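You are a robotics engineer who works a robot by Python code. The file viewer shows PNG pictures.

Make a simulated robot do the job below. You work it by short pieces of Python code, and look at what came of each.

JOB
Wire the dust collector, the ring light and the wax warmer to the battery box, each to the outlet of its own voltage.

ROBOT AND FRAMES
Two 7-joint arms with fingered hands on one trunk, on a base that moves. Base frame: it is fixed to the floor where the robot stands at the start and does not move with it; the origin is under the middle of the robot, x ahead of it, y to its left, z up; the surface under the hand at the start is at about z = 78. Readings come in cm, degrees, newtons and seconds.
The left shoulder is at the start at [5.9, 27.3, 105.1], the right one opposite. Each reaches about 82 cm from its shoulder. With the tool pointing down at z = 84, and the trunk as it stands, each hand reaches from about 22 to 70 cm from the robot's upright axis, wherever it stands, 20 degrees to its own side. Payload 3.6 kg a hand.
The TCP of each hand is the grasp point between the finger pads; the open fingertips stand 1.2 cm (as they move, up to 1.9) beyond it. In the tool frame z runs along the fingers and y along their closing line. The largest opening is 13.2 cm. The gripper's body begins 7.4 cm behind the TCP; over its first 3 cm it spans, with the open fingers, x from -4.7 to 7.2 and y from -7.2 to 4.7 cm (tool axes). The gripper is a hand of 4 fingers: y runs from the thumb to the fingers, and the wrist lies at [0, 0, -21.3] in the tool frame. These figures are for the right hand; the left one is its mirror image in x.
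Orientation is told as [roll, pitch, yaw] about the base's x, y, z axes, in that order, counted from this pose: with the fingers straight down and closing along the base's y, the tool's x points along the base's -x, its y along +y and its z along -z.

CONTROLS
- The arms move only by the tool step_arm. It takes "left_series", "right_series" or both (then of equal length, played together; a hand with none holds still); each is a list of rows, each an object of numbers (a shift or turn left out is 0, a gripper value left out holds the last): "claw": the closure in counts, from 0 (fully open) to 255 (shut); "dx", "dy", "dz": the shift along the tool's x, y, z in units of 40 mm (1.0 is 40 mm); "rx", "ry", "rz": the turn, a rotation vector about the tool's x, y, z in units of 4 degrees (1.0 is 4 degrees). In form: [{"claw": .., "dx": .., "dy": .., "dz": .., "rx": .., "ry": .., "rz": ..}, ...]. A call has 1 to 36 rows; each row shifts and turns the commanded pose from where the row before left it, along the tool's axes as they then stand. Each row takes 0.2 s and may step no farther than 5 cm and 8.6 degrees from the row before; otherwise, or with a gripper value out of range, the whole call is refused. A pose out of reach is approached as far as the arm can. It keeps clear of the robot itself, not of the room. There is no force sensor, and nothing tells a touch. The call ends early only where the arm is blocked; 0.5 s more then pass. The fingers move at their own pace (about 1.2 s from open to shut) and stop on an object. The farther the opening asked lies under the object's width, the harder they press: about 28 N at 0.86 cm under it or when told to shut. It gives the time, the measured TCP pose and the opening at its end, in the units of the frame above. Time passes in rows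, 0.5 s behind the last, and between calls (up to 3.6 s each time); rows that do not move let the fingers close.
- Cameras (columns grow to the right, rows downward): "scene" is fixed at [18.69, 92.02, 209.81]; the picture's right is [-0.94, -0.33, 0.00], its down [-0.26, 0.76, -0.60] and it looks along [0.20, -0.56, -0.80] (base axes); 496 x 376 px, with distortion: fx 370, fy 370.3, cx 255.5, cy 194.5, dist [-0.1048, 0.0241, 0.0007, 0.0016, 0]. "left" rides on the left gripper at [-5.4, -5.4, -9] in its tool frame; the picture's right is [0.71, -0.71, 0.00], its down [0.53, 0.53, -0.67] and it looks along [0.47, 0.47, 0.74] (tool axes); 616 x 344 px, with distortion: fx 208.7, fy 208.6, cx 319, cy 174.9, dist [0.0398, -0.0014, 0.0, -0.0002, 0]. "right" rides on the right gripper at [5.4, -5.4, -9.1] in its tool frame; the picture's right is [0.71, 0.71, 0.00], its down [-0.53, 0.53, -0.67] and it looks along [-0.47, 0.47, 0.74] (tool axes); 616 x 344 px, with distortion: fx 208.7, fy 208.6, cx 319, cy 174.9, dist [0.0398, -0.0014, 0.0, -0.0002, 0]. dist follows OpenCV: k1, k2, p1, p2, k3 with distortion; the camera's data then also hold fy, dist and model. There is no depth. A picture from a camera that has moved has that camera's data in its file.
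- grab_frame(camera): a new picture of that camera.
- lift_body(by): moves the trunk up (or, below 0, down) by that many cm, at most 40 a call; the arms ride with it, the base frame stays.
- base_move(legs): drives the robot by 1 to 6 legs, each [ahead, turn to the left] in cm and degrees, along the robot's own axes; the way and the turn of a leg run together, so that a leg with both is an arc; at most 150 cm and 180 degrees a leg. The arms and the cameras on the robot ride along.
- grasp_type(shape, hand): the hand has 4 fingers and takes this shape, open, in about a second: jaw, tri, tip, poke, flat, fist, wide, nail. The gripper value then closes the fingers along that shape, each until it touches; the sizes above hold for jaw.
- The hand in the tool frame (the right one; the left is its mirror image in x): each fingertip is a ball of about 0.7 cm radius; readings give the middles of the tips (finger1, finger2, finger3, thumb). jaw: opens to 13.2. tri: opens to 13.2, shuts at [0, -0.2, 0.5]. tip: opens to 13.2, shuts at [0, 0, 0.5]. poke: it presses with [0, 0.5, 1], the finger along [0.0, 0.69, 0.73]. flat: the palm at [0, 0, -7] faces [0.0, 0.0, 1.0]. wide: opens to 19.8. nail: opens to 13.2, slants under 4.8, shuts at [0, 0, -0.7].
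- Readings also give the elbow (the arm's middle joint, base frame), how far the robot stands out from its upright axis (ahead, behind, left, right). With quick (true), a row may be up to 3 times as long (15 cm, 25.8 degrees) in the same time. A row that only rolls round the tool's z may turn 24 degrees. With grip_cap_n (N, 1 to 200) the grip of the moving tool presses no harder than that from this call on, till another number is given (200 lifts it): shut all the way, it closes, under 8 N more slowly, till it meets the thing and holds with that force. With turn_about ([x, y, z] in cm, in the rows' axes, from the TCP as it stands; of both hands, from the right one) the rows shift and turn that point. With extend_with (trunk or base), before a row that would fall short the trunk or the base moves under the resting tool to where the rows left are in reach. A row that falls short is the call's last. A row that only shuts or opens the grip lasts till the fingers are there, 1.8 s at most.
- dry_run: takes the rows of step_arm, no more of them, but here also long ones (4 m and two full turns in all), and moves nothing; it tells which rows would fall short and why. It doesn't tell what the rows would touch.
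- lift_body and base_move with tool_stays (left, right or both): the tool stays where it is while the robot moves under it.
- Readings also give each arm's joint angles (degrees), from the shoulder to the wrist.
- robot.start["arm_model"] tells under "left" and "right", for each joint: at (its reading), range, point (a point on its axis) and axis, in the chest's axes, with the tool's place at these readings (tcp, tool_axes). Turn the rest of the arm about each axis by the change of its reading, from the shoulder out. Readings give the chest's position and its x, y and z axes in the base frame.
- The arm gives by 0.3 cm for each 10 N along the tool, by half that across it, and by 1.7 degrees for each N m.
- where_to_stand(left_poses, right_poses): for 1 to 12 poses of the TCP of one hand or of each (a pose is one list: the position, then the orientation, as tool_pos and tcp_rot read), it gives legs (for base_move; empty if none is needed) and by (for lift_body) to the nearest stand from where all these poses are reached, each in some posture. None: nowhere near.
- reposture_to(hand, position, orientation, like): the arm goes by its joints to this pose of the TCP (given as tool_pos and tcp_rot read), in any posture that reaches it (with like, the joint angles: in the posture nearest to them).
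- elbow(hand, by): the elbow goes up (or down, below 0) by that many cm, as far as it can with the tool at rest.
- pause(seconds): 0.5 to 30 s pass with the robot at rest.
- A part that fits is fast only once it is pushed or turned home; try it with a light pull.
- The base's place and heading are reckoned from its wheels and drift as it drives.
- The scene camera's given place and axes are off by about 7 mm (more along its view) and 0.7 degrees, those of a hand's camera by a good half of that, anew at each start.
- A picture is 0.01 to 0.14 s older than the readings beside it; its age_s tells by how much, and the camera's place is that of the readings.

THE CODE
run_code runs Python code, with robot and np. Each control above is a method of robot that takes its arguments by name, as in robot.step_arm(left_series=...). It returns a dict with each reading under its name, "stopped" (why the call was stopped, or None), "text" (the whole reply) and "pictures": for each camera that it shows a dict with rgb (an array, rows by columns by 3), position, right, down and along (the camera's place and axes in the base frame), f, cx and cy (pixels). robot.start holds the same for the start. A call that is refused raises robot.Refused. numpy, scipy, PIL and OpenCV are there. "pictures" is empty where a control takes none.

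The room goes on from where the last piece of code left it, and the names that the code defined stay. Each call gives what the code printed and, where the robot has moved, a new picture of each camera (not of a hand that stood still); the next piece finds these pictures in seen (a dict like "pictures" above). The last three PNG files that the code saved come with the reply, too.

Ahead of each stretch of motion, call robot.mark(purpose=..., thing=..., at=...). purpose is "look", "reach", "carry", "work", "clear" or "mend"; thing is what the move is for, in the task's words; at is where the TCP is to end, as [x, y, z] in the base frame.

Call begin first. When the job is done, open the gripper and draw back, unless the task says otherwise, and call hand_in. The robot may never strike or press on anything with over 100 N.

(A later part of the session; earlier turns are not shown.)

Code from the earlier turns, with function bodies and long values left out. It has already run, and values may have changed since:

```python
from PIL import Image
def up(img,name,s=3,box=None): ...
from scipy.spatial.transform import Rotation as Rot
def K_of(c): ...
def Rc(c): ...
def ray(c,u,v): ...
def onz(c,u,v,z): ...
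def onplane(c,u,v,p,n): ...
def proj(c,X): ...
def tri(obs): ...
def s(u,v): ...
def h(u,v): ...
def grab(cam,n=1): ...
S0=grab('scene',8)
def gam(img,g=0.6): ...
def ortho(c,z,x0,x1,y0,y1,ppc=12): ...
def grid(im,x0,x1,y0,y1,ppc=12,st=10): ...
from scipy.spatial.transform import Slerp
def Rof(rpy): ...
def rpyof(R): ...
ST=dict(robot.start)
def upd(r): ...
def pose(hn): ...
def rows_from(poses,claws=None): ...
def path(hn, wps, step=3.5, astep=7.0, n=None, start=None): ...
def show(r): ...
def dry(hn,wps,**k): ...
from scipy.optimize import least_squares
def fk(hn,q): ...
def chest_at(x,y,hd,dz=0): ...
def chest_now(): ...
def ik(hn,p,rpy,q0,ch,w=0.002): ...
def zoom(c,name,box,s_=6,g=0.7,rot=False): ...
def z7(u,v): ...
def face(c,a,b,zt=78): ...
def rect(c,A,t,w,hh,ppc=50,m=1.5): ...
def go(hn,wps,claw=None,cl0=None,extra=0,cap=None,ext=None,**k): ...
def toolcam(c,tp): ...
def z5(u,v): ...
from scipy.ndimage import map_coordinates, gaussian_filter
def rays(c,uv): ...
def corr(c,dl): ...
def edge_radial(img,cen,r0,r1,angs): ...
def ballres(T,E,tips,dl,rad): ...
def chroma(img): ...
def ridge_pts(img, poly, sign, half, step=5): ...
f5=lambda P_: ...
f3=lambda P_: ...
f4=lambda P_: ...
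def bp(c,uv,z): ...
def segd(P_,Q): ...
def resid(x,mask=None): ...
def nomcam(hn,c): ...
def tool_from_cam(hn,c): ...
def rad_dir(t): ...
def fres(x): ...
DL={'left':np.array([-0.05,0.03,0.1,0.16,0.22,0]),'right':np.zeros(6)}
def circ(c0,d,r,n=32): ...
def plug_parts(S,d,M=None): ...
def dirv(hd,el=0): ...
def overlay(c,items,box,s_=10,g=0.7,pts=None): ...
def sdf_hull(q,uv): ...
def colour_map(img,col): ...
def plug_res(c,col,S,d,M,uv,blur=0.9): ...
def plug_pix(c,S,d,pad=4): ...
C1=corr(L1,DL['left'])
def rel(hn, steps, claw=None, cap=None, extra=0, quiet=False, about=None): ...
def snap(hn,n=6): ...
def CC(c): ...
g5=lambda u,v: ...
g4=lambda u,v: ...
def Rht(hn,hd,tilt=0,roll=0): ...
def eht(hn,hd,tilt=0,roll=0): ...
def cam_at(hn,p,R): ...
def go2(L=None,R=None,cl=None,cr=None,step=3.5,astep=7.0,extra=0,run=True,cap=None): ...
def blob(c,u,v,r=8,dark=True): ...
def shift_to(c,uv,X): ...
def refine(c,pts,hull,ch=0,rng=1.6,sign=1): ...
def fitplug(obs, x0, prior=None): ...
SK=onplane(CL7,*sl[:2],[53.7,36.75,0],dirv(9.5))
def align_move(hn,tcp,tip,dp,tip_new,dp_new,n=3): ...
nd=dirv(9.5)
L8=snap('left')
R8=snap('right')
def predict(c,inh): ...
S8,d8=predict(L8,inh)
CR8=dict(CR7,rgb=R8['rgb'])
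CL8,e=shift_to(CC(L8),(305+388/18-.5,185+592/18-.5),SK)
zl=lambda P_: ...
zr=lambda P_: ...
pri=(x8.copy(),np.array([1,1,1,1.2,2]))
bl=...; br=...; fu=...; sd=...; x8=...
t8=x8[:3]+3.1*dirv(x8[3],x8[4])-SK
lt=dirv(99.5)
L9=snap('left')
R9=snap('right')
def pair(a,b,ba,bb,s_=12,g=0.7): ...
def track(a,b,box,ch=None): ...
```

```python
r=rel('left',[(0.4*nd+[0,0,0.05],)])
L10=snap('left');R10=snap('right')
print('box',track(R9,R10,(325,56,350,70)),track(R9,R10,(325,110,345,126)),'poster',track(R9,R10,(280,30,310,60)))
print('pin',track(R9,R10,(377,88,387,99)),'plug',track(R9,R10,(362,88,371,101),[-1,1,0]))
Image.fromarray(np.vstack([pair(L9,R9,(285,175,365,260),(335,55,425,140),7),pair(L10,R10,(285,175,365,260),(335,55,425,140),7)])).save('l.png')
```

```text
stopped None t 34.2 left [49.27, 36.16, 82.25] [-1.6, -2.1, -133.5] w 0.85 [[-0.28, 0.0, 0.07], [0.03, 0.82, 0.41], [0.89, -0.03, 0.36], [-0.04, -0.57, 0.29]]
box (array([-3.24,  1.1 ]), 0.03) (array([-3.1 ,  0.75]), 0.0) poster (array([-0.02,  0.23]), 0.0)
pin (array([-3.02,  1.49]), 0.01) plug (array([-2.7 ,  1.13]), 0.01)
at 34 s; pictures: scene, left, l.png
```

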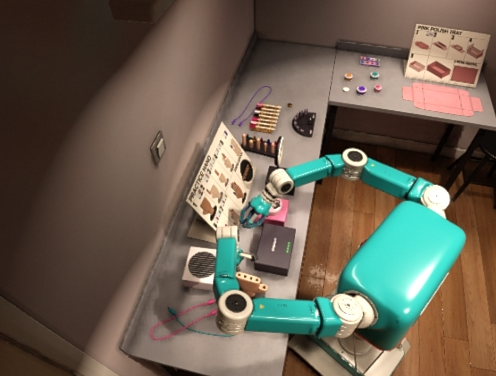

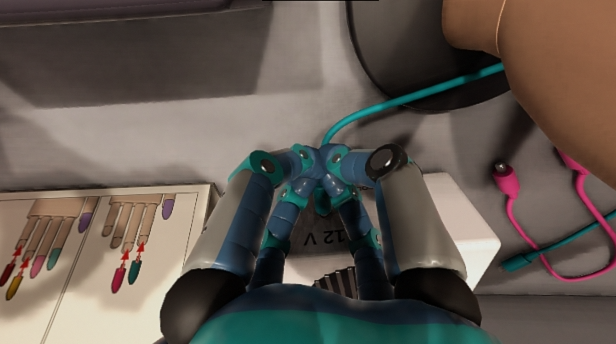

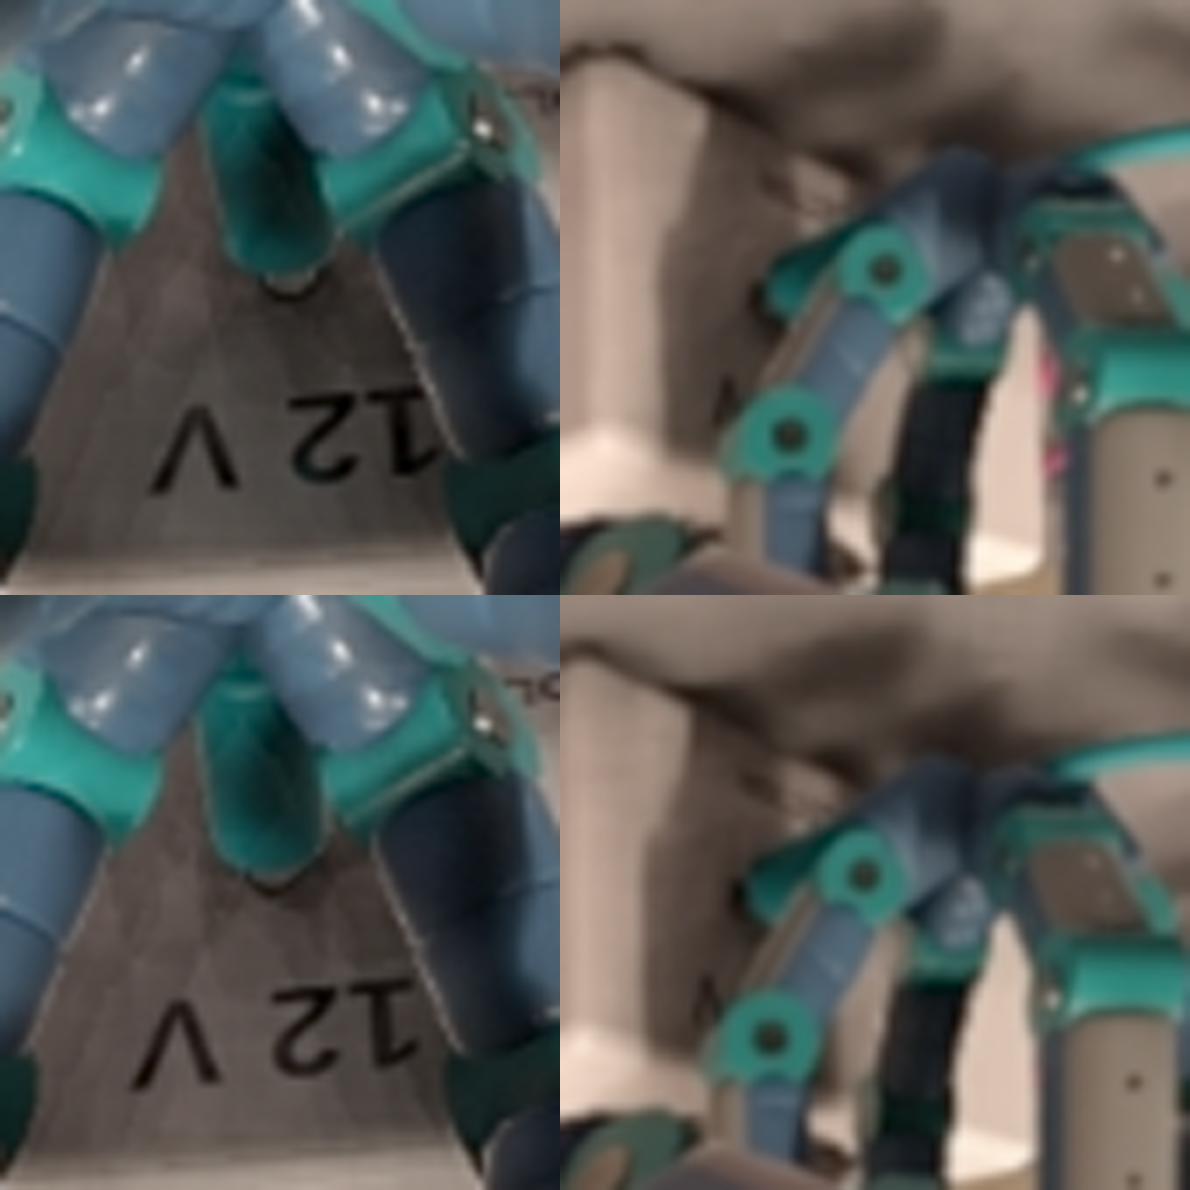

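```python
print('counter corner',onz(C1,374,177,78.1))
for uv in[(298,318),(383,345),(385,325),(300,305)]: print('base',onz(S0,*uv,12))
ch=chest_at(4,26.9,10)
ql=np.array(ST['left_joint angles']);qr=np.array(ST['right_joint angles'])
print('L hold',*ik('left',[48,36,82.3],ST['left_tcp_rot'],ql,ch))
print('L teal2',*ik('left',[61,59.5,79.3],eht('left',-20),ql,ch))
o=ik('right',ST['right_tool_pos'],ST['right_tcp_rot'],qr,ch);print('R stay',*o)
def Rb(hn,b,hd):
    b=np.array(b,float);b/=np.linalg.norm(b);ax=np.cross([0,0,1],b);w=ax/np.linalg.norm(ax)*np.arccos(b[2])
    return Rot.from_rotvec(w).as_matrix()@Rht(hn,hd)
def segdist(p,a,b):
    a,b=np.array(a,float),np.array(b,float);t=np.clip((p-a)@(b-a)/((b-a)@(b-a)),0,1);return np.linalg.norm(p-a-t*(b-a))
for p,b,hd in[([60.5,37.5,85.6],[0,-.3,.95],48),([60.5,37.5,85.6],[-.05,-.3,.95],48),([61,38,85.6],[-.05,-.25,.97],50),([61,38,85.6],[-.05,-.3,.95],-80),([60.5,37,85.6],[-.05,-.25,.97],-80)]:
    R=Rb('right',b,hd);p=np.array(p);o2=ik('right',p,rpyof(R),o[0],ch)
    cam=p+R@[5.42,-5.42,-9.05];palm=p+R@[0,0,-9.4];wr=p+R@[0,0,-21.3]
    la,lb=[50.3,36.3,85],[49.3,36.2,103.5]
    print(p,b,hd,np.round(o2[0]),o2[1],np.round(o2[2]),'cam',cam)
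    print('   to left axis: cam %.1f palm %.1f wrist %.1f forearm %.1f | to poster edge: cam %.1f palm %.1f wrist %.1f'%(segdist(cam,la,lb),segdist(palm,la,lb),segdist(wr,la,lb),segdist(np.array(lb),wr,o2[2]),*[segdist(q,[53.9,27.3,78],[68.5,29,104]) for q in(cam,palm,wr)]))
zoom(L10,'l.png',(100,150,260,310),6);zoom(R10,'r.png',(200,0,616,240),3)
```

```text
counter corner [20.28 71.87 78.1 ]
base [18.16 24.09 12.  ]
base [-28.03  23.9   12.  ]
base [-27.44  12.98  12.  ]
base [19.07 16.73 12.  ]
L hold [103.18  28.09 -87.68  86.87 103.82 -78.1   23.68] 0.0 [ 35.63  61.21 109.25]
L teal2 [ 94.05  38.65 -91.38  54.69 104.43 -78.28 -41.88] 0.0 [ 33.82  68.03 105.73]
R stay [ 83.9   70.61 -67.03 138.42  60.31 -58.16  12.53] 0.0 [ 39.71 -18.04 107.63]
[60.5 37.5 85.6] [0, -0.3, 0.95] 48 [ 91.  22. -63.  60.  90. -81. -28.] 0.0 [ 46.   6. 103.] cam [55.37 29.34 92.51]
   to left axis: cam 8.8 palm 10.8 wrist 12.5 forearm 12.4 | to poster edge: cam 6.0 palm 6.8 wrist 8.2
[60.5 37.5 85.6] [-0.05, -0.3, 0.95] 48 [ 91.  24. -64.  64.  88. -79. -26.] 0.0 [ 46.   6. 103.] cam [54.97 29.39 92.25]
   to left axis: cam 8.5 palm 10.4 wrist 11.6 forearm 11.6 | to poster edge: cam 6.2 palm 6.9 wrist 9.1
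[61.  38.  85.6] [-0.05, -0.25, 0.97] 50 [ 93.  20. -64.  58.  87. -82. -30.] 0.0 [ 45.   8. 103.] cam [55.67 30.09 92.64]
   to left axis: cam 8.4 palm 10.8 wrist 11.5 forearm 11.2 | to poster edge: cam 6.0 palm 7.7 wrist 9.4
[61.  38.  85.6] [-0.05, -0.3, 0.95] -80 [ 91.  22. -64.  61.  88. -79. 101.] 0.0 [ 46.   7. 103.] cam [59.16 42.49 96.42]
   to left axis: cam 11.3 palm 10.8 wrist 11.8 forearm 11.7 | to poster edge: cam 14.8 palm 7.2 wrist 8.8
[60.5 37.  85.6] [-0.05, -0.25, 0.97] -80 [ 92.  23. -65.  63.  88. -82. 102.] 0.0 [ 46.   6. 103.] cam [58.67 42.06 96.17]
   to left axis: cam 10.7 palm 10.4 wrist 11.4 forearm 11.4 | to poster edge: cam 14.5 palm 6.9 wrist 9.4
at 34 s; pictures: l.png, r.png
```

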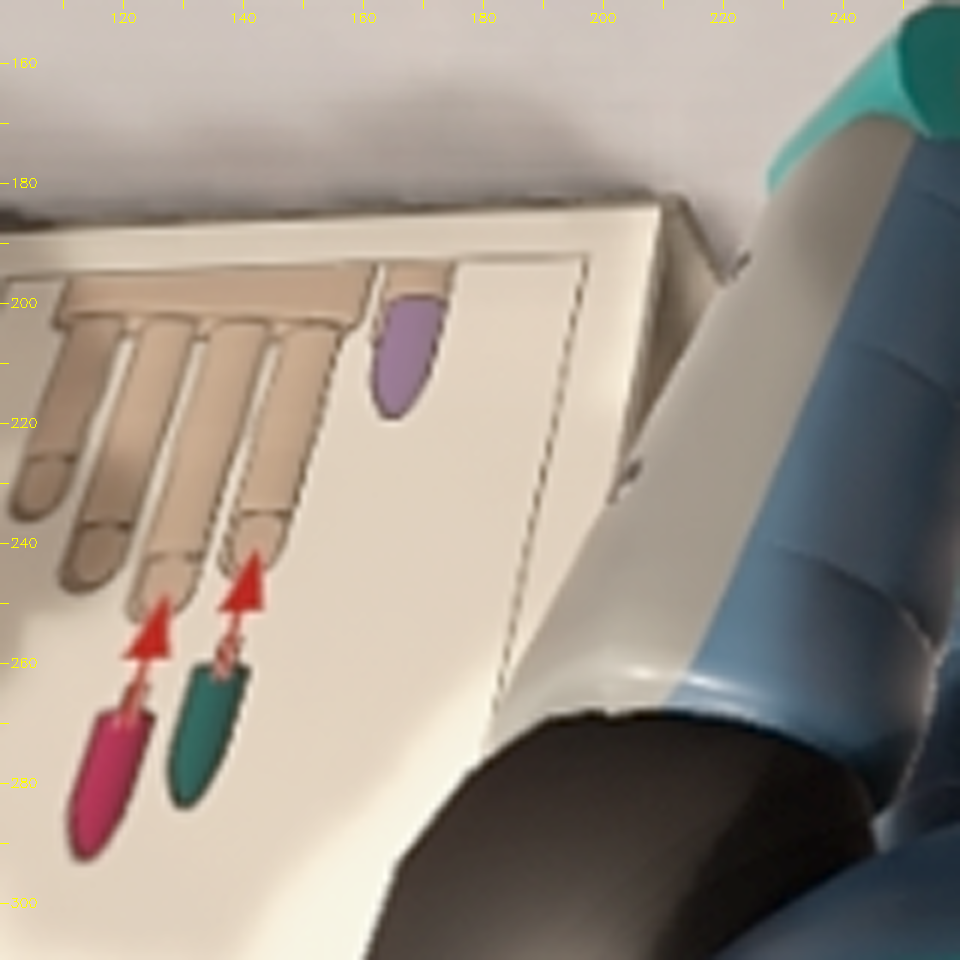

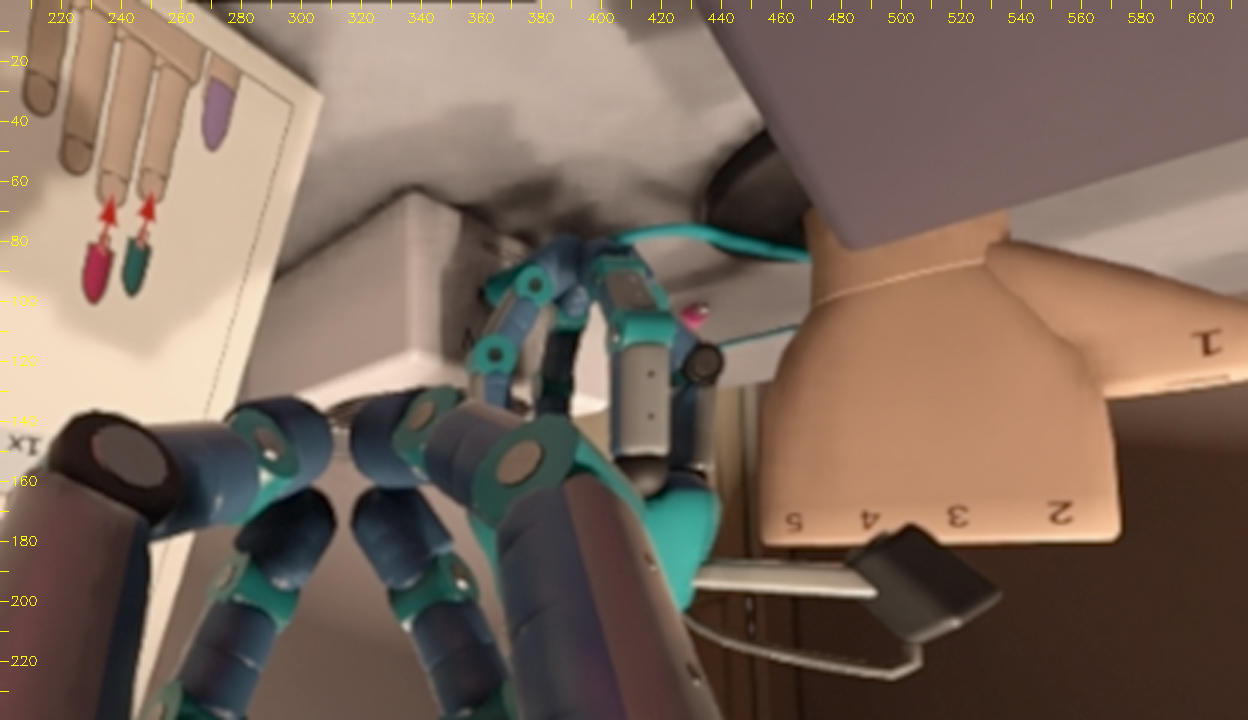

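```python
robot.mark(purpose='mend',thing='right hand to hold the dust collector, which slides',at=[61,38,85.6])
def relbase(p,R,fr,to):
    Rz=Rot.from_euler('z',to[2]-fr[2],degrees=True).as_matrix();return Rz@(np.array(p)-[fr[0],fr[1],0])+[to[0],to[1],0],Rz@R
RB=Rb('right',[-.05,-.25,.97],50)
now=ST['robot x, y, heading'];pc,Rcar=relbase([60.5,35.5,106],RB,(4,26.9,10),now);print(pc,rpyof(Rcar))
pl_=pose('left')
r=go2(L=[(pl_[0]-1.2*nd,ST['left_tcp_rot']),(pl_[0]-1.6*nd,ST['left_tcp_rot'])],R=[([46.5,17,103],(np.array(ST['right_tcp_rot'])+rpyof(Rcar))/2),(pc,rpyof(Rcar))],cr=240)
L11=snap('left')
Image.fromarray(pair(L10,L11,(285,175,365,260),(285,175,365,260),8)).save('l.png')
```

```text
[ 43.42   3.27 106.  ] [ 14.16  -4.09 -30.21]
stopped None t 37.1
left [47.97, 35.95, 82.25] [-1.3, -2.0, -133.5] w 0.85 q [94.3, 71.1, -91.2, 102.5, 102.7, -75.3, 28.8] el [37.82, 62.01, 110.85]
right [43.44, 3.47, 105.72] [14.2, -4.0, -30.2] w 0.94 q [115.8, 25.6, -68.7, 46.5, 107.0, -95.1, -34.7] el [13.59, -9.02, 116.69]
at 37 s; pictures: scene, right, left, l.png
```

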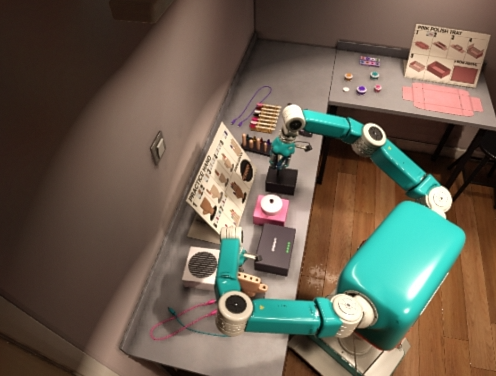

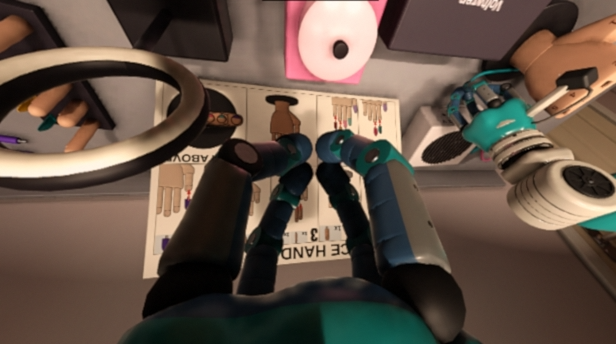

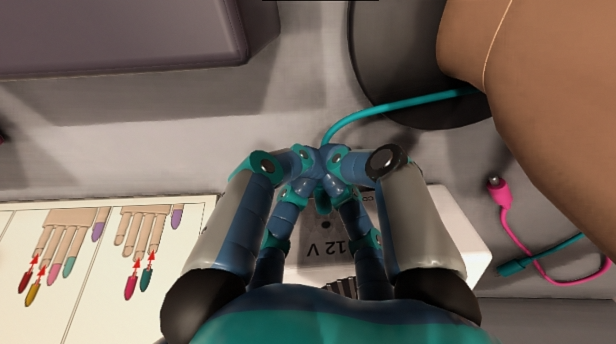

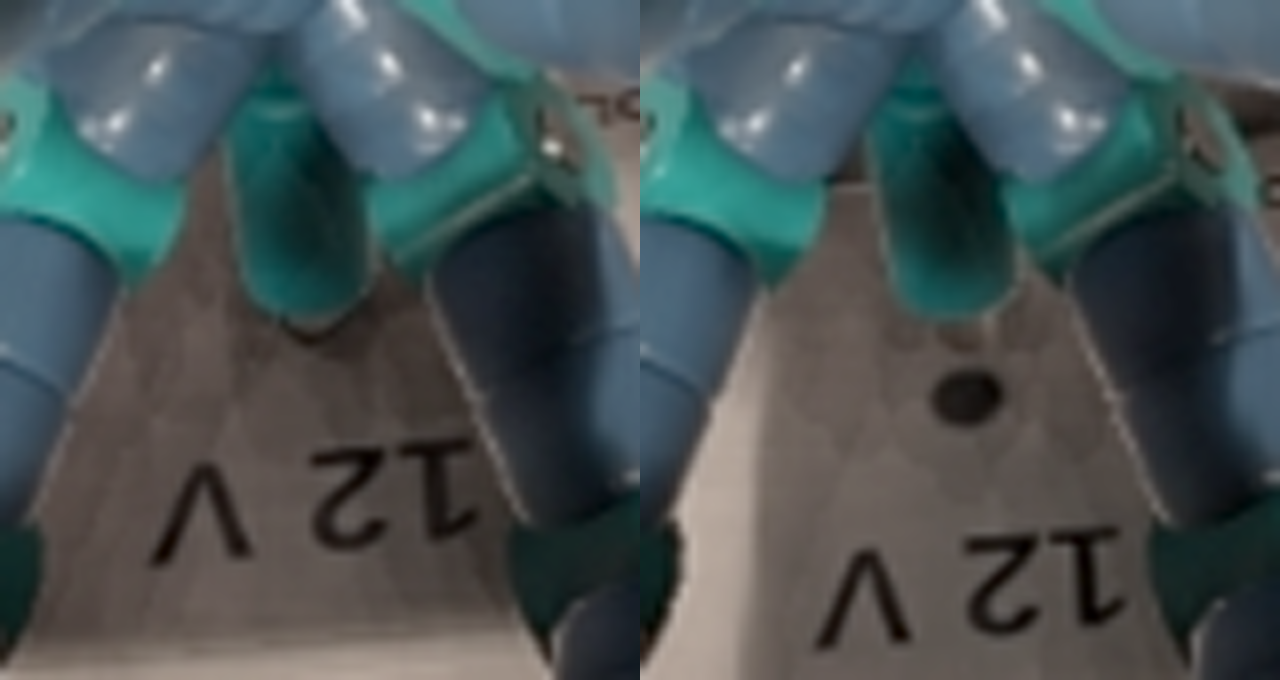

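```python
r=upd(robot.base_move(legs=[[12.3,34.6]],tool_stays='left'));show(r);print(r['robot x, y, heading'],r['chest position'])
L12=snap('left');R12=snap('right')
Image.fromarray(pair(L11,L12,(285,175,365,260),(285,175,365,260),8)).save('l.png')
```

```text
stopped None t 45.3
left [47.64, 36.56, 82.36] [-1.5, -2.1, -132.1] w 0.85 q [102.7, 34.7, -88.3, 93.4, 103.6, -77.3, 23.6] el [34.45, 61.91, 109.77]
right [60.24, 36.35, 105.86] [14.1, -3.8, 5.3] w 0.95 q [118.6, 17.7, -68.6, 35.7, 106.3, -95.8, -37.1] el [42.25, 10.11, 116.36]
[4.84, 23.22, 11.3] [6.9, 23.62, 102.12]
at 46 s; pictures: scene, right, left, l.png
```

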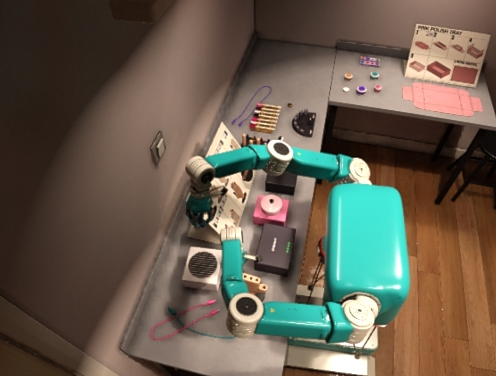

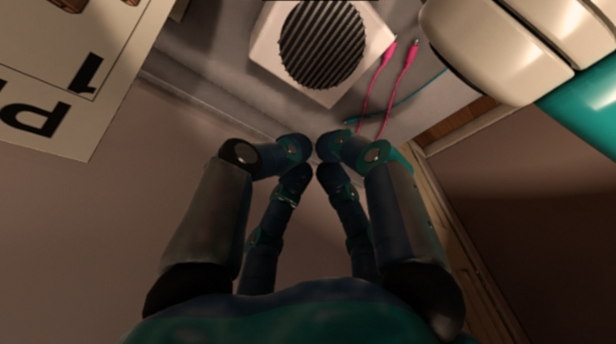

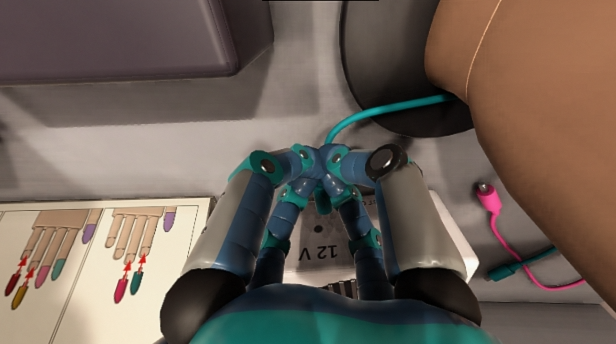

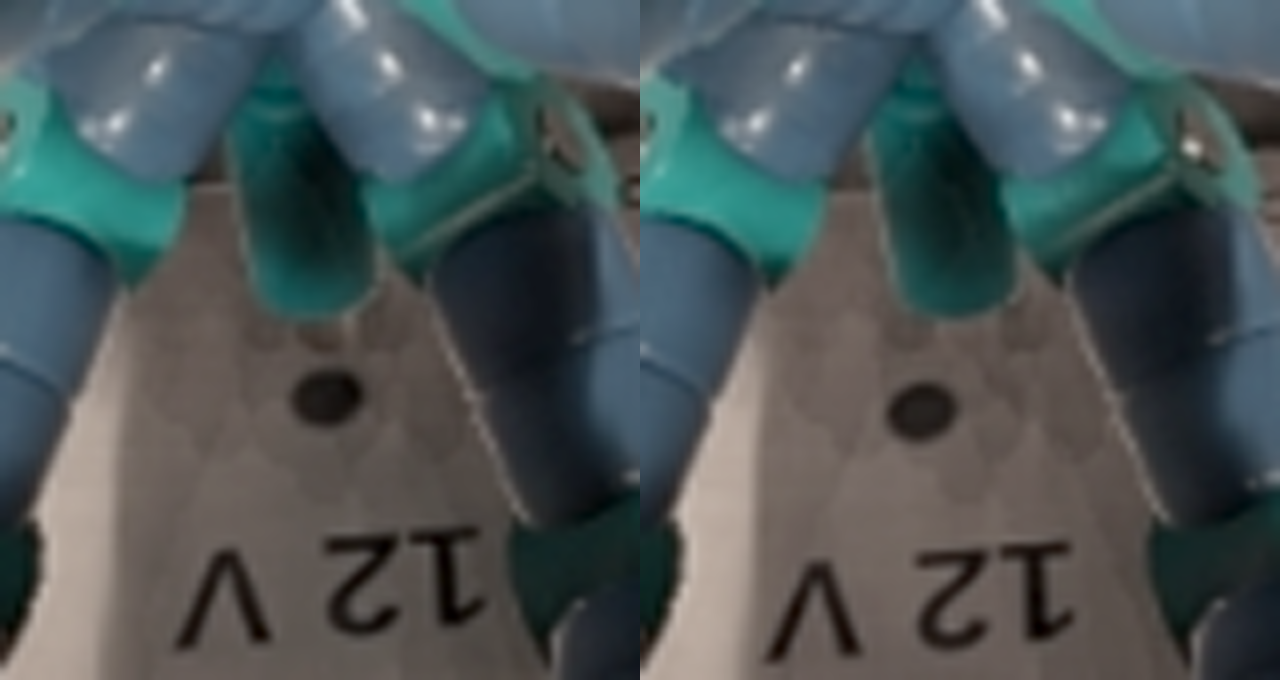

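```python
def cam_from_reading(c,hn,mix=0.5):
    # camera place from the mean of both noisy pose readings
    p=mix*c['read'][0]+(1-mix)*c['tcp'][0];R=Slerp([0,1],Rot.from_matrix([c['tcp'][1],c['read'][1]]))(mix).as_matrix()
    n=nomcam(hn,c);d=dict(n);d['position']=p+R@n['position']
    for k in('right','down','along'): d[k]=R@n[k]
    d['tcp']=(p,R);return corr(d,DL[hn])
CM=lambda c:cam_from_reading(c,c['hn'])
A=CM(L12);B=CM(R12);print(A['tcp'][0],L12['tcp'][0],L12['read'][0])
sl=blob(L12,320,226,7.5);SK2=onz(A,*sl[:2],81.5);print(sl,SK2)
zoom(R12,'r.png',(60,0,460,180),3.5);zoom(L12,'l.png',(190,170,500,300),4.5)
```

```text
[47.66 36.59 82.3 ] [47.69 36.62 82.24] [47.64 36.56 82.36]
(np.float64(319.79784130688444), np.float64(225.9553675612602), np.float64(7.896351019256696)) [53.87 36.97 81.5 ]
at 46 s; pictures: r.png, l.png
```

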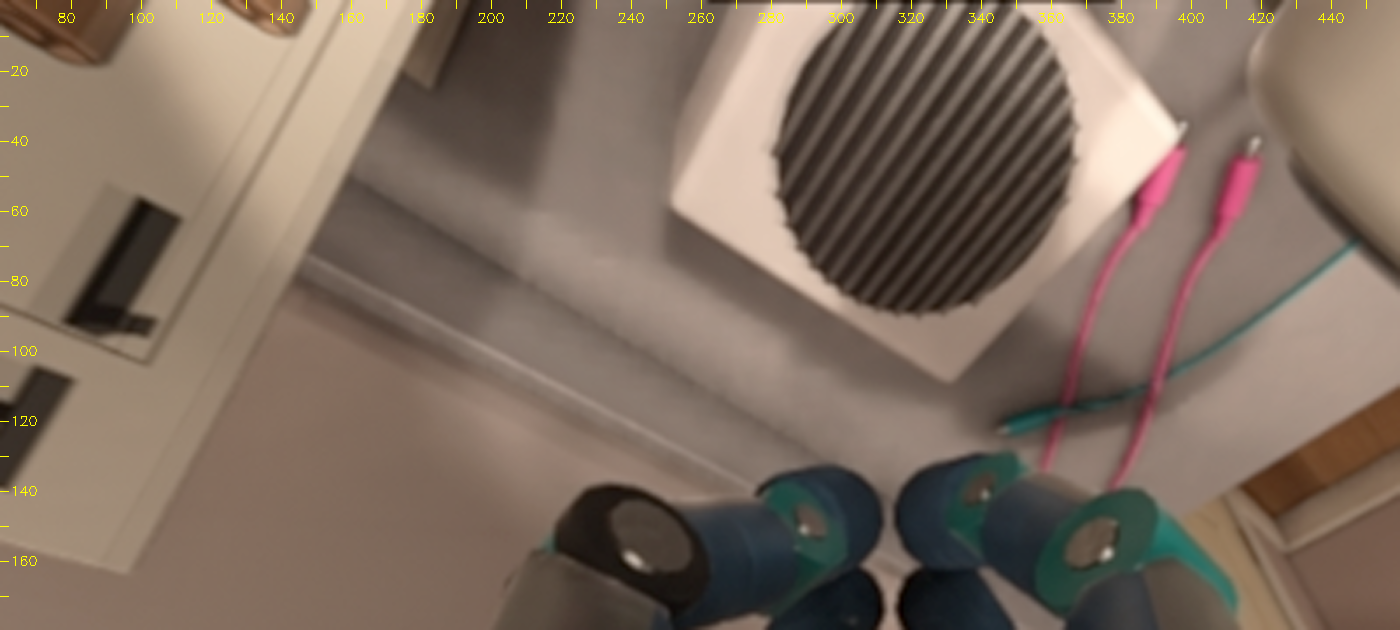

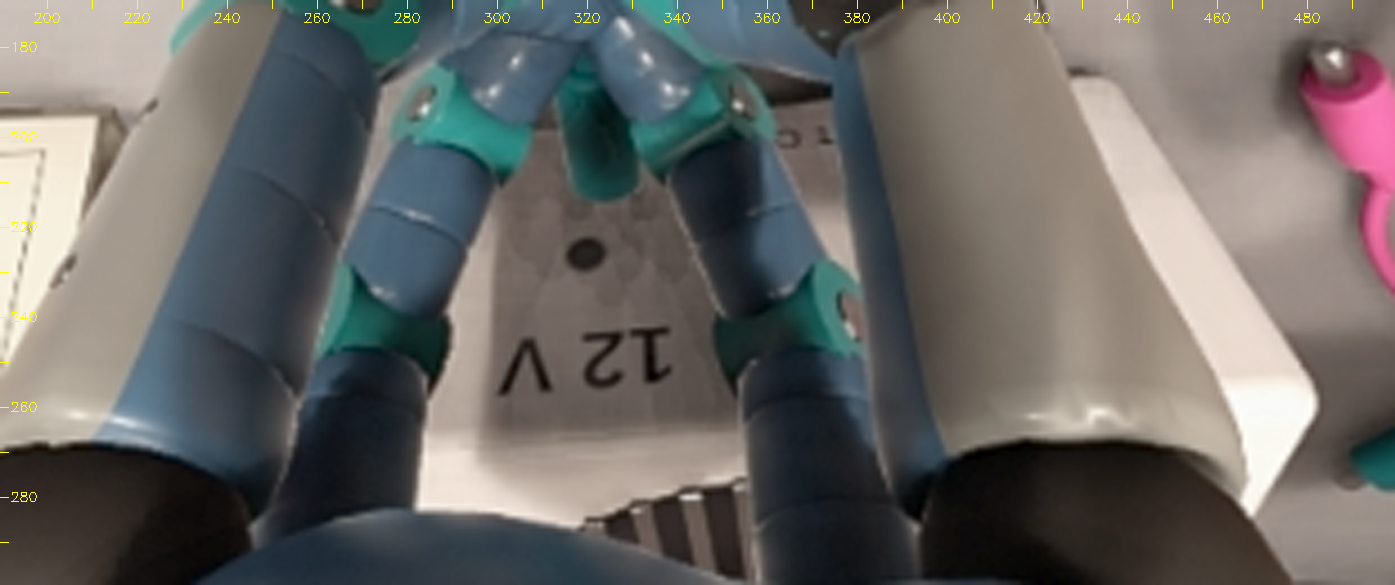

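```python
q45=lambda u,v:(190+u/4.5-.5,170+v/4.5-.5);q35=lambda u,v:(60+u/3.5-.5,v/3.5-.5)
for z in(78.3,78.5):
    b=[onz(A,*q45(*p),z) for p in[(540,131),(800,103),(1080,78)]];print(b,np.degrees(np.arctan2(b[0][0]-b[2][0],b[2][1]-b[0][1])))
print('top edge',[onplane(A,*q45(*p),SK2,dirv(11.5)) for p in[(450,435),(700,418),(1260,380)]])
print('FL corner',tri([(A,*q45(1316,400)),(B,*q35(1185,140))]))
print('top',[onz(B,*q35(*p),84.7) for p in[(672,205),(950,382),(1182,140),(928,150)]])
pb=onz(A,*q45(97,117),78.3);print('poster foot',pb,'top',onz(B,*q35(128,572),104))
print([onplane(B,*q35(*p),pb,[-np.sin(np.radians(6.8)),np.cos(np.radians(6.8)),0]) for p in[(128,572),(300,260),(440,10)]])
print(ST['right_elbow'],ST['left_elbow'])
go2(R=[([61,37.5,97],rpyof(RB)),([61.2,38.3,86.8],rpyof(RB))],run=False)
```

```text
[array([54.17, 36.05, 78.3 ]), array([53.1 , 41.12, 78.3 ]), array([52.14, 46.23, 78.3 ])] 11.293816098063322
[array([53.97, 36.05, 78.5 ]), array([52.91, 41.04, 78.5 ]), array([51.96, 46.08, 78.5 ])] 11.293816098063273
top edge [array([54.28, 34.96, 84.55]), array([53.54, 38.61, 84.57]), array([52.03, 46.05, 84.5 ])]
FL corner (array([51.79, 46.73, 84.98]), [0.27, 0.27])
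top [array([67.02, 36.32, 84.7 ]), array([64.09, 49.61, 84.7 ]), array([51.73, 47.13, 84.7 ]), array([58.92, 41.07, 84.7 ])]
poster foot [54.24 27.32 78.3 ] top [ 69.66  29.29 104.  ]
[array([ 71.  ,  29.32, 103.18]), array([68.6 , 29.04, 96.37]), array([67.23, 28.87, 85.32])]
[42.25, 10.11, 116.36] [34.45, 61.91, 109.77]
7 DRY: every row is in reach
right fingertips at the last pose, as now bent (base frame): [[60.2, 38.4, 86.2], [61.2, 39.5, 86.6], [62.4, 38.6, 86.4], [61.4, 37.4, 86.0]]
at 48 s; pictures: scene, right, left
```

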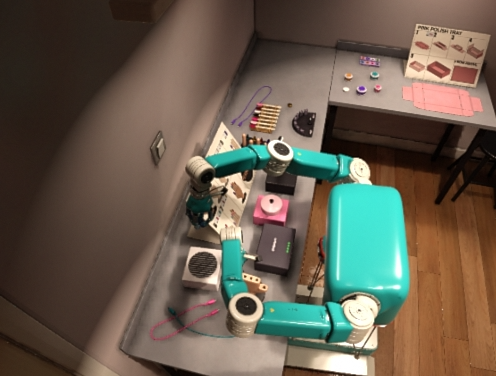

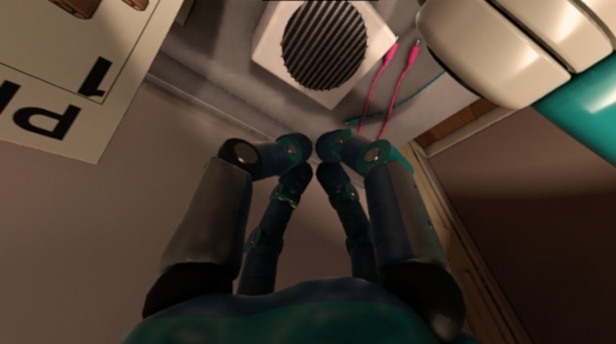

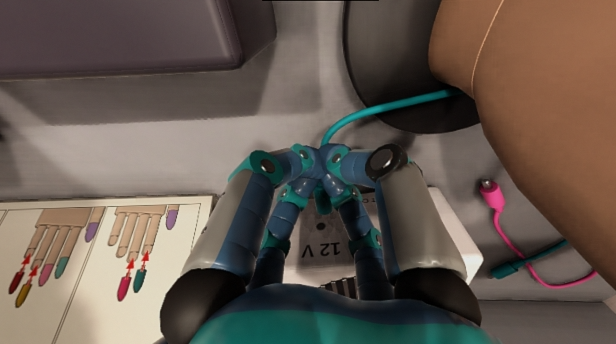

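```python
robot.mark(purpose='work',thing='hold the dust collector',at=[61.2,38.3,85.9])
r=go2(R=[([61,37.5,97],rpyof(RB)),([61.2,38.3,87.0],rpyof(RB))])
print(r['right_fingertips'])
r=rel('right',[([0,0,-0.6],),([0,0,-0.5],)]);show(r)
L13=snap('left');R13=snap('right')
```

```text
stopped None t 49.3
left [47.63, 36.51, 82.38] [-1.5, -2.1, -132.1] w 0.85 q [102.3, 34.4, -88.4, 93.2, 103.4, -77.2, 23.7] el [34.8, 61.23, 109.88]
right [61.19, 38.27, 86.9] [14.2, -4.1, 4.4] w 0.95 q [99.7, 16.8, -73.0, 51.2, 96.2, -77.8, -29.7] el [45.54, 7.86, 106.42]
[[1.1, 0.03, 0.52], [-0.01, 1.08, 0.48], [-1.07, 0.03, 0.51], [0.01, -1.09, 0.48]]
stopped None t 50.1 right [61.32, 38.23, 86.32] [14.3, -4.4, 4.5] w 0.85 [[0.99, -0.01, 0.53], [-0.01, 1.08, 0.48], [-1.07, 0.03, 0.51], [0.03, -0.83, 0.36]]
stopped None t 50.1
left [47.51, 36.74, 82.36] [-1.5, -2.1, -132.1] w 0.85 q [102.3, 34.4, -88.4, 93.2, 103.3, -77.1, 23.6] el [34.8, 61.23, 109.88]
right [61.32, 38.23, 86.32] [14.3, -4.4, 4.5] w 0.85 q [99.0, 16.8, -73.1, 51.6, 95.7, -77.2, -29.5] el [45.54, 7.75, 106.32]
at 50 s; pictures: scene, right
```

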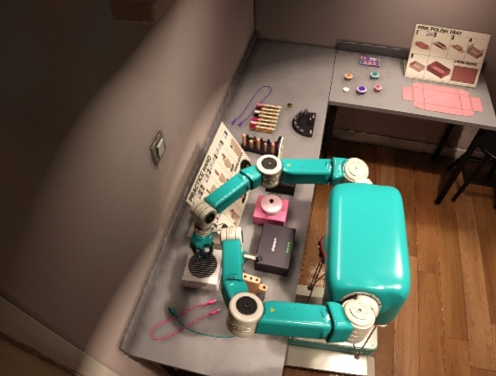

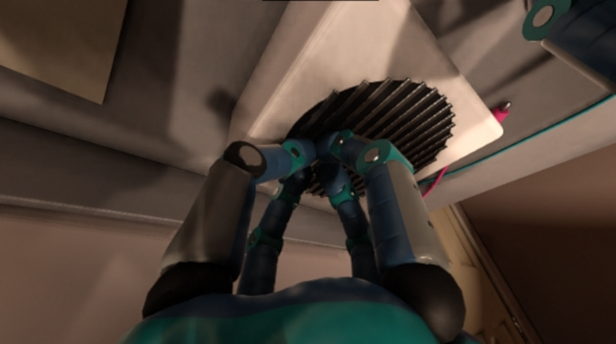

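```python
A8=CM(L8);A8,e=shift_to(A8,(305+388/18-.5,185+592/18-.5),SK);print(e)
p8,R8_=A8['tcp'][0]+e,A8['tcp'][1]
inh=(R8_.T@(x8[:3]-p8),R8_.T@dirv(x8[3],x8[4]));print(inh,p8)
print('plug moved in hand',track(L8,L13,(312,203,336,213),[-1,1,0]))
A=CM(L13);sl=blob(L13,320,226,7.5);SK2=onz(A,*sl[:2],81.5);S_,d_=predict(A,inh);nd=dirv(11.3);lt=dirv(101.3)
t=S_+3.1*d_-SK2;print(sl,SK2,A['tcp'][0],'plug hd',np.degrees(np.arctan2(d_[1],d_[0])),np.degrees(np.arcsin(d_[2])),'tip along,left,up',t@nd,t@lt,t[2])
Image.fromarray(overlay(A,[(S_,d_)],(300,185,345,240),16,0.7,pts=[circ(SK2,nd,.36)])).save('l.png')
```

```text
[0.04 0.17 0.07]
(array([1.55, 1.36, 0.81]), array([ 0.8 ,  0.6 , -0.05])) [48.32 36.07 82.43]
plug moved in hand (array([-0.3 ,  0.24]), 0.03)
(np.float64(320.6590730557738), np.float64(225.9389892642053), np.float64(7.998767850296815)) [53.87 37.13 81.5 ] [47.56 36.68 82.38] plug hd 10.636180085875445 0.2077063478243436 tip along,left,up -1.1582809149337585 0.5915733284643339 -0.01603341266610414
at 50 s; pictures: l.png
```

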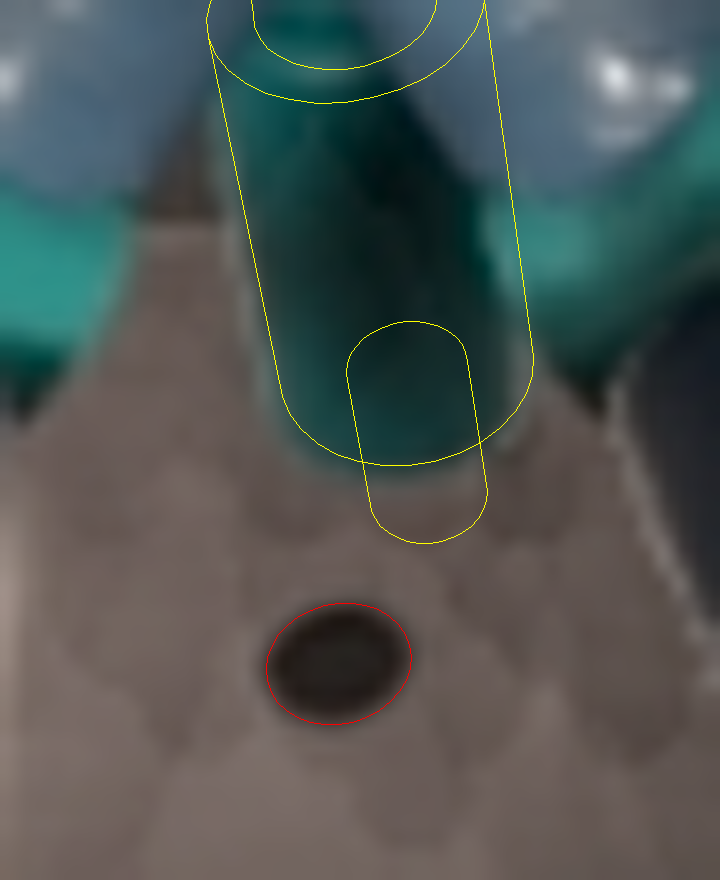

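```python
robot.mark(purpose='work',thing='teal plug into the dust collector socket',at=[49.8,36.5,82.3])
tip=S_+3.1*d_-0.05*lt
r=rel('left',align_move('left',A['tcp'][0],tip,dirv(10.2,0.2),SK2-0.25*nd+[0,0,-0.02],dirv(11.3,0.2),2))
L14=snap('left');print(CM(L14)['tcp'][0])
Image.fromarray(pair(L8,L14,(305,185,345,235),(305,185,345,235),16)).save('l.png')
```

```text
move [ 1.01 -0.45 -0.  ] [-0.  -0.   1.1]
stopped None t 51.2 left [48.61, 36.19, 82.08] [-1.7, -2.2, -131.3] w 0.85 [[-0.28, 0.0, 0.07], [0.03, 0.82, 0.41], [0.72, -0.06, 0.44], [-0.04, -0.57, 0.29]]
[48.6  36.17 82.14]
at 51 s; pictures: scene, left, l.png
```

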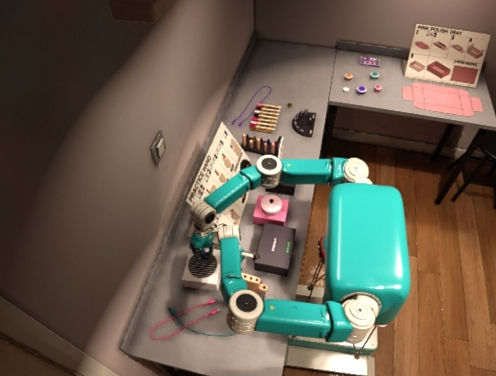

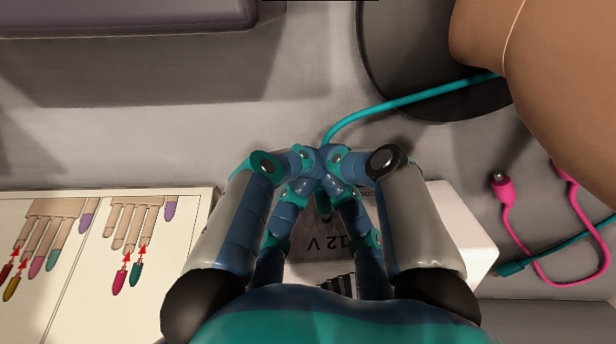

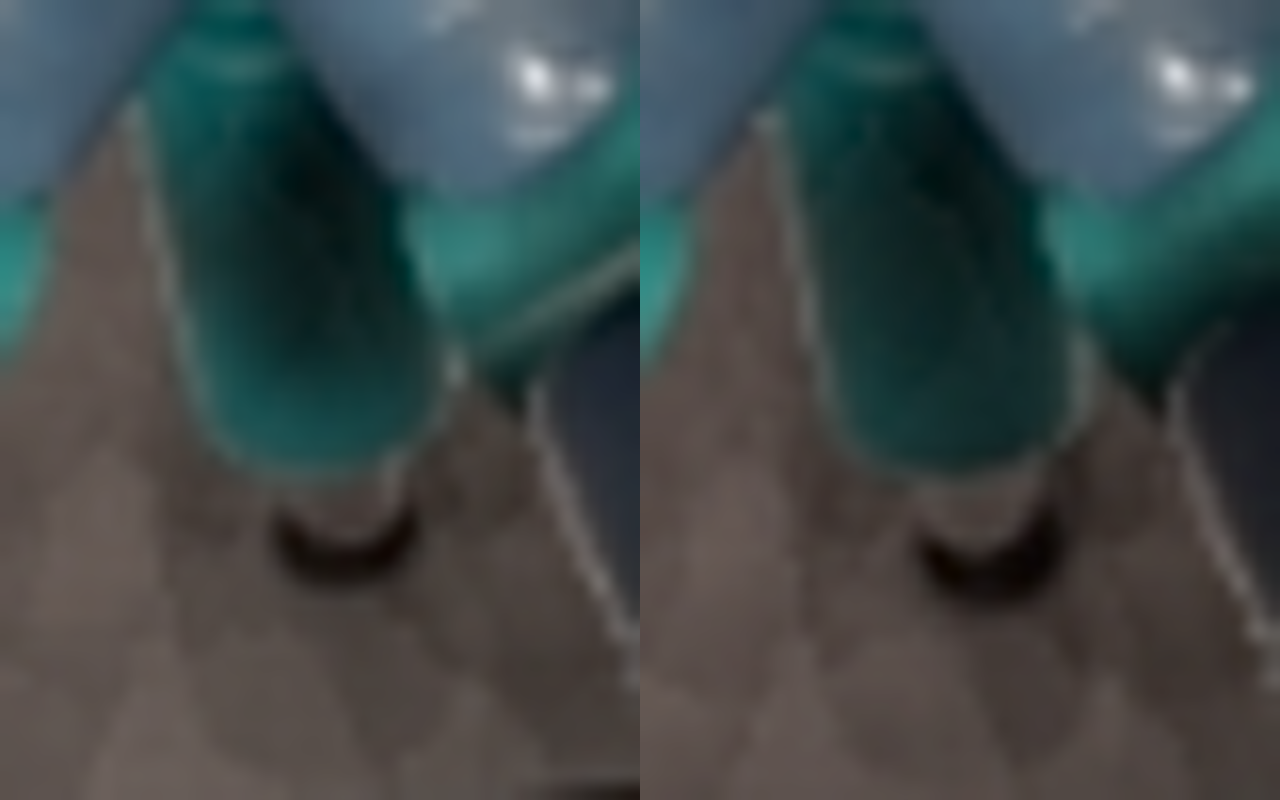

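```python
def ego(a,b,feats,ca,prior_R=None):
    # feats: (u,v,half,plane point,plane normal) in picture a; returns camera shift a->b in world axes
    X=[];U=[]
    for u,v,hf,pp,nn in feats:
        s_,q=track(a,b,(u-hf,v-hf,u+hf+1,v+hf+1));X.append(onplane(ca,u,v,pp,nn));U.append([u+s_[0],v+s_[1]]);print((u,v),s_,q,X[-1])
    X=np.array(X);U=np.array(U)
    def f(x):
        c=dict(ca);Rw=Rot.from_rotvec(x[3:],degrees=True).as_matrix();p0=ca['tcp'][0]
        c['position']=p0+x[:3]+Rw@(ca['position']-p0)
        for k in('right','down','along'): c[k]=Rw@ca[k]
        return np.r_[(proj(c,X)-U).ravel()/0.3,(x[3:]-prior_R)/0.15]
    s_=least_squares(f,np.zeros(6),loss='soft_l1');print(s_.x,np.sqrt(np.diag(np.linalg.inv(s_.jac.T@s_.jac))),np.round(s_.fun,1));return s_.x
up_=[0,0,1];pn=np.array([-0.87,-0.105,0.48]);pp=[54.24,27.32,78.3]
w=Rot.from_matrix(CM(L14)['tcp'][1]@A['tcp'][1].T).as_rotvec(degrees=True);print(w)
_=ego(L13,L14,[(308,251,7,SK2,nd),(327,248,7,SK2,nd),(170,218,8,pp,pn),(135,268,9,pp,pn),(122,290,9,pp,pn),(60,222,9,pp,pn),(489,188,7,[0,0,78.7],up_),(208,197,6,pp,pn),(497,273,7,[0,0,78.7],up_)],A,w)
```

```text
[0.07 0.22 0.85]
(308, 251) [ 5.89 -7.23] 0.07 [54.05 36.24 83.56]
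(327, 248) [ 7.12 -7.04] 0.09 [53.78 37.57 83.44]
(170, 218) [-1.77 -8.45] 0.05 [55.5  24.26 79.91]
(135, 268) [-4.53 -6.72] 0.04 [57.52 22.74 83.24]
(122, 290) [-5.64 -5.  ] 0.02 [58.28 22.35 84.53]
(60, 222) [-8.72 -9.23] 0.05 [56.54 14.97 79.77]
(489, 188) [12.59 -6.67] 0.09 [51.6  50.86 78.7 ]
(208, 197) [ 0.41 -8.74] 0.0 [54.32 27.1  78.4 ]
(497, 273) [ 6.02 -1.65] 0.01 [65.28 59.44 78.7 ]
[ 1.05 -0.48 -0.08  0.02  0.19  0.82] [0.01 0.02 0.02 0.04 0.1  0.05] [ 0.8  0.6  0.   0.  -0.2  0.3  0.2 -0.   0.1 -2.7 -0.5  0.1 -0.8 -0.2 -0.2  0.3  0.7  0.1 -0.3 -0.2 -0.2]
at 51 s; pictures: none, as the robot has not moved
```

```python
r=rel('left',[(0.15*nd+0.04*lt+[0,0,0.08],),(0.35*nd,),(0.35*nd,),(0.3*nd,)]);show(r)
L15=snap('left');R15=snap('right')
print('box in right cam',track(R13,R15,(480,110,506,140)),track(R13,R15,(380,70,440,110)))
Image.fromarray(pair(L14,L15,(290,170,360,260),(290,170,360,260),10)).save('l.png')
```

```text
stopped None t 54.4 left [49.18, 36.42, 82.18] [-2.1, -2.5, -131.6] w 0.85 [[-0.28, 0.0, 0.07], [0.03, 0.82, 0.41], [0.72, -0.06, 0.44], [-0.04, -0.57, 0.29]]
stopped None t 54.4
left [49.18, 36.42, 82.18] [-2.1, -2.5, -131.6] w 0.85 q [101.8, 32.0, -88.1, 87.3, 104.1, -78.4, 20.7] el [35.07, 60.47, 109.38]
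right [61.36, 38.44, 86.5] [14.4, -4.5, 4.5] w 0.81 q [99.1, 16.6, -73.0, 51.2, 95.6, -77.0, -29.6] el [45.59, 8.37, 106.2]
box in right cam (array([-1.65, -3.15]), 0.03) (array([-2.47, -4.42]), 0.18)
at 55 s; pictures: scene, left, l.png
```

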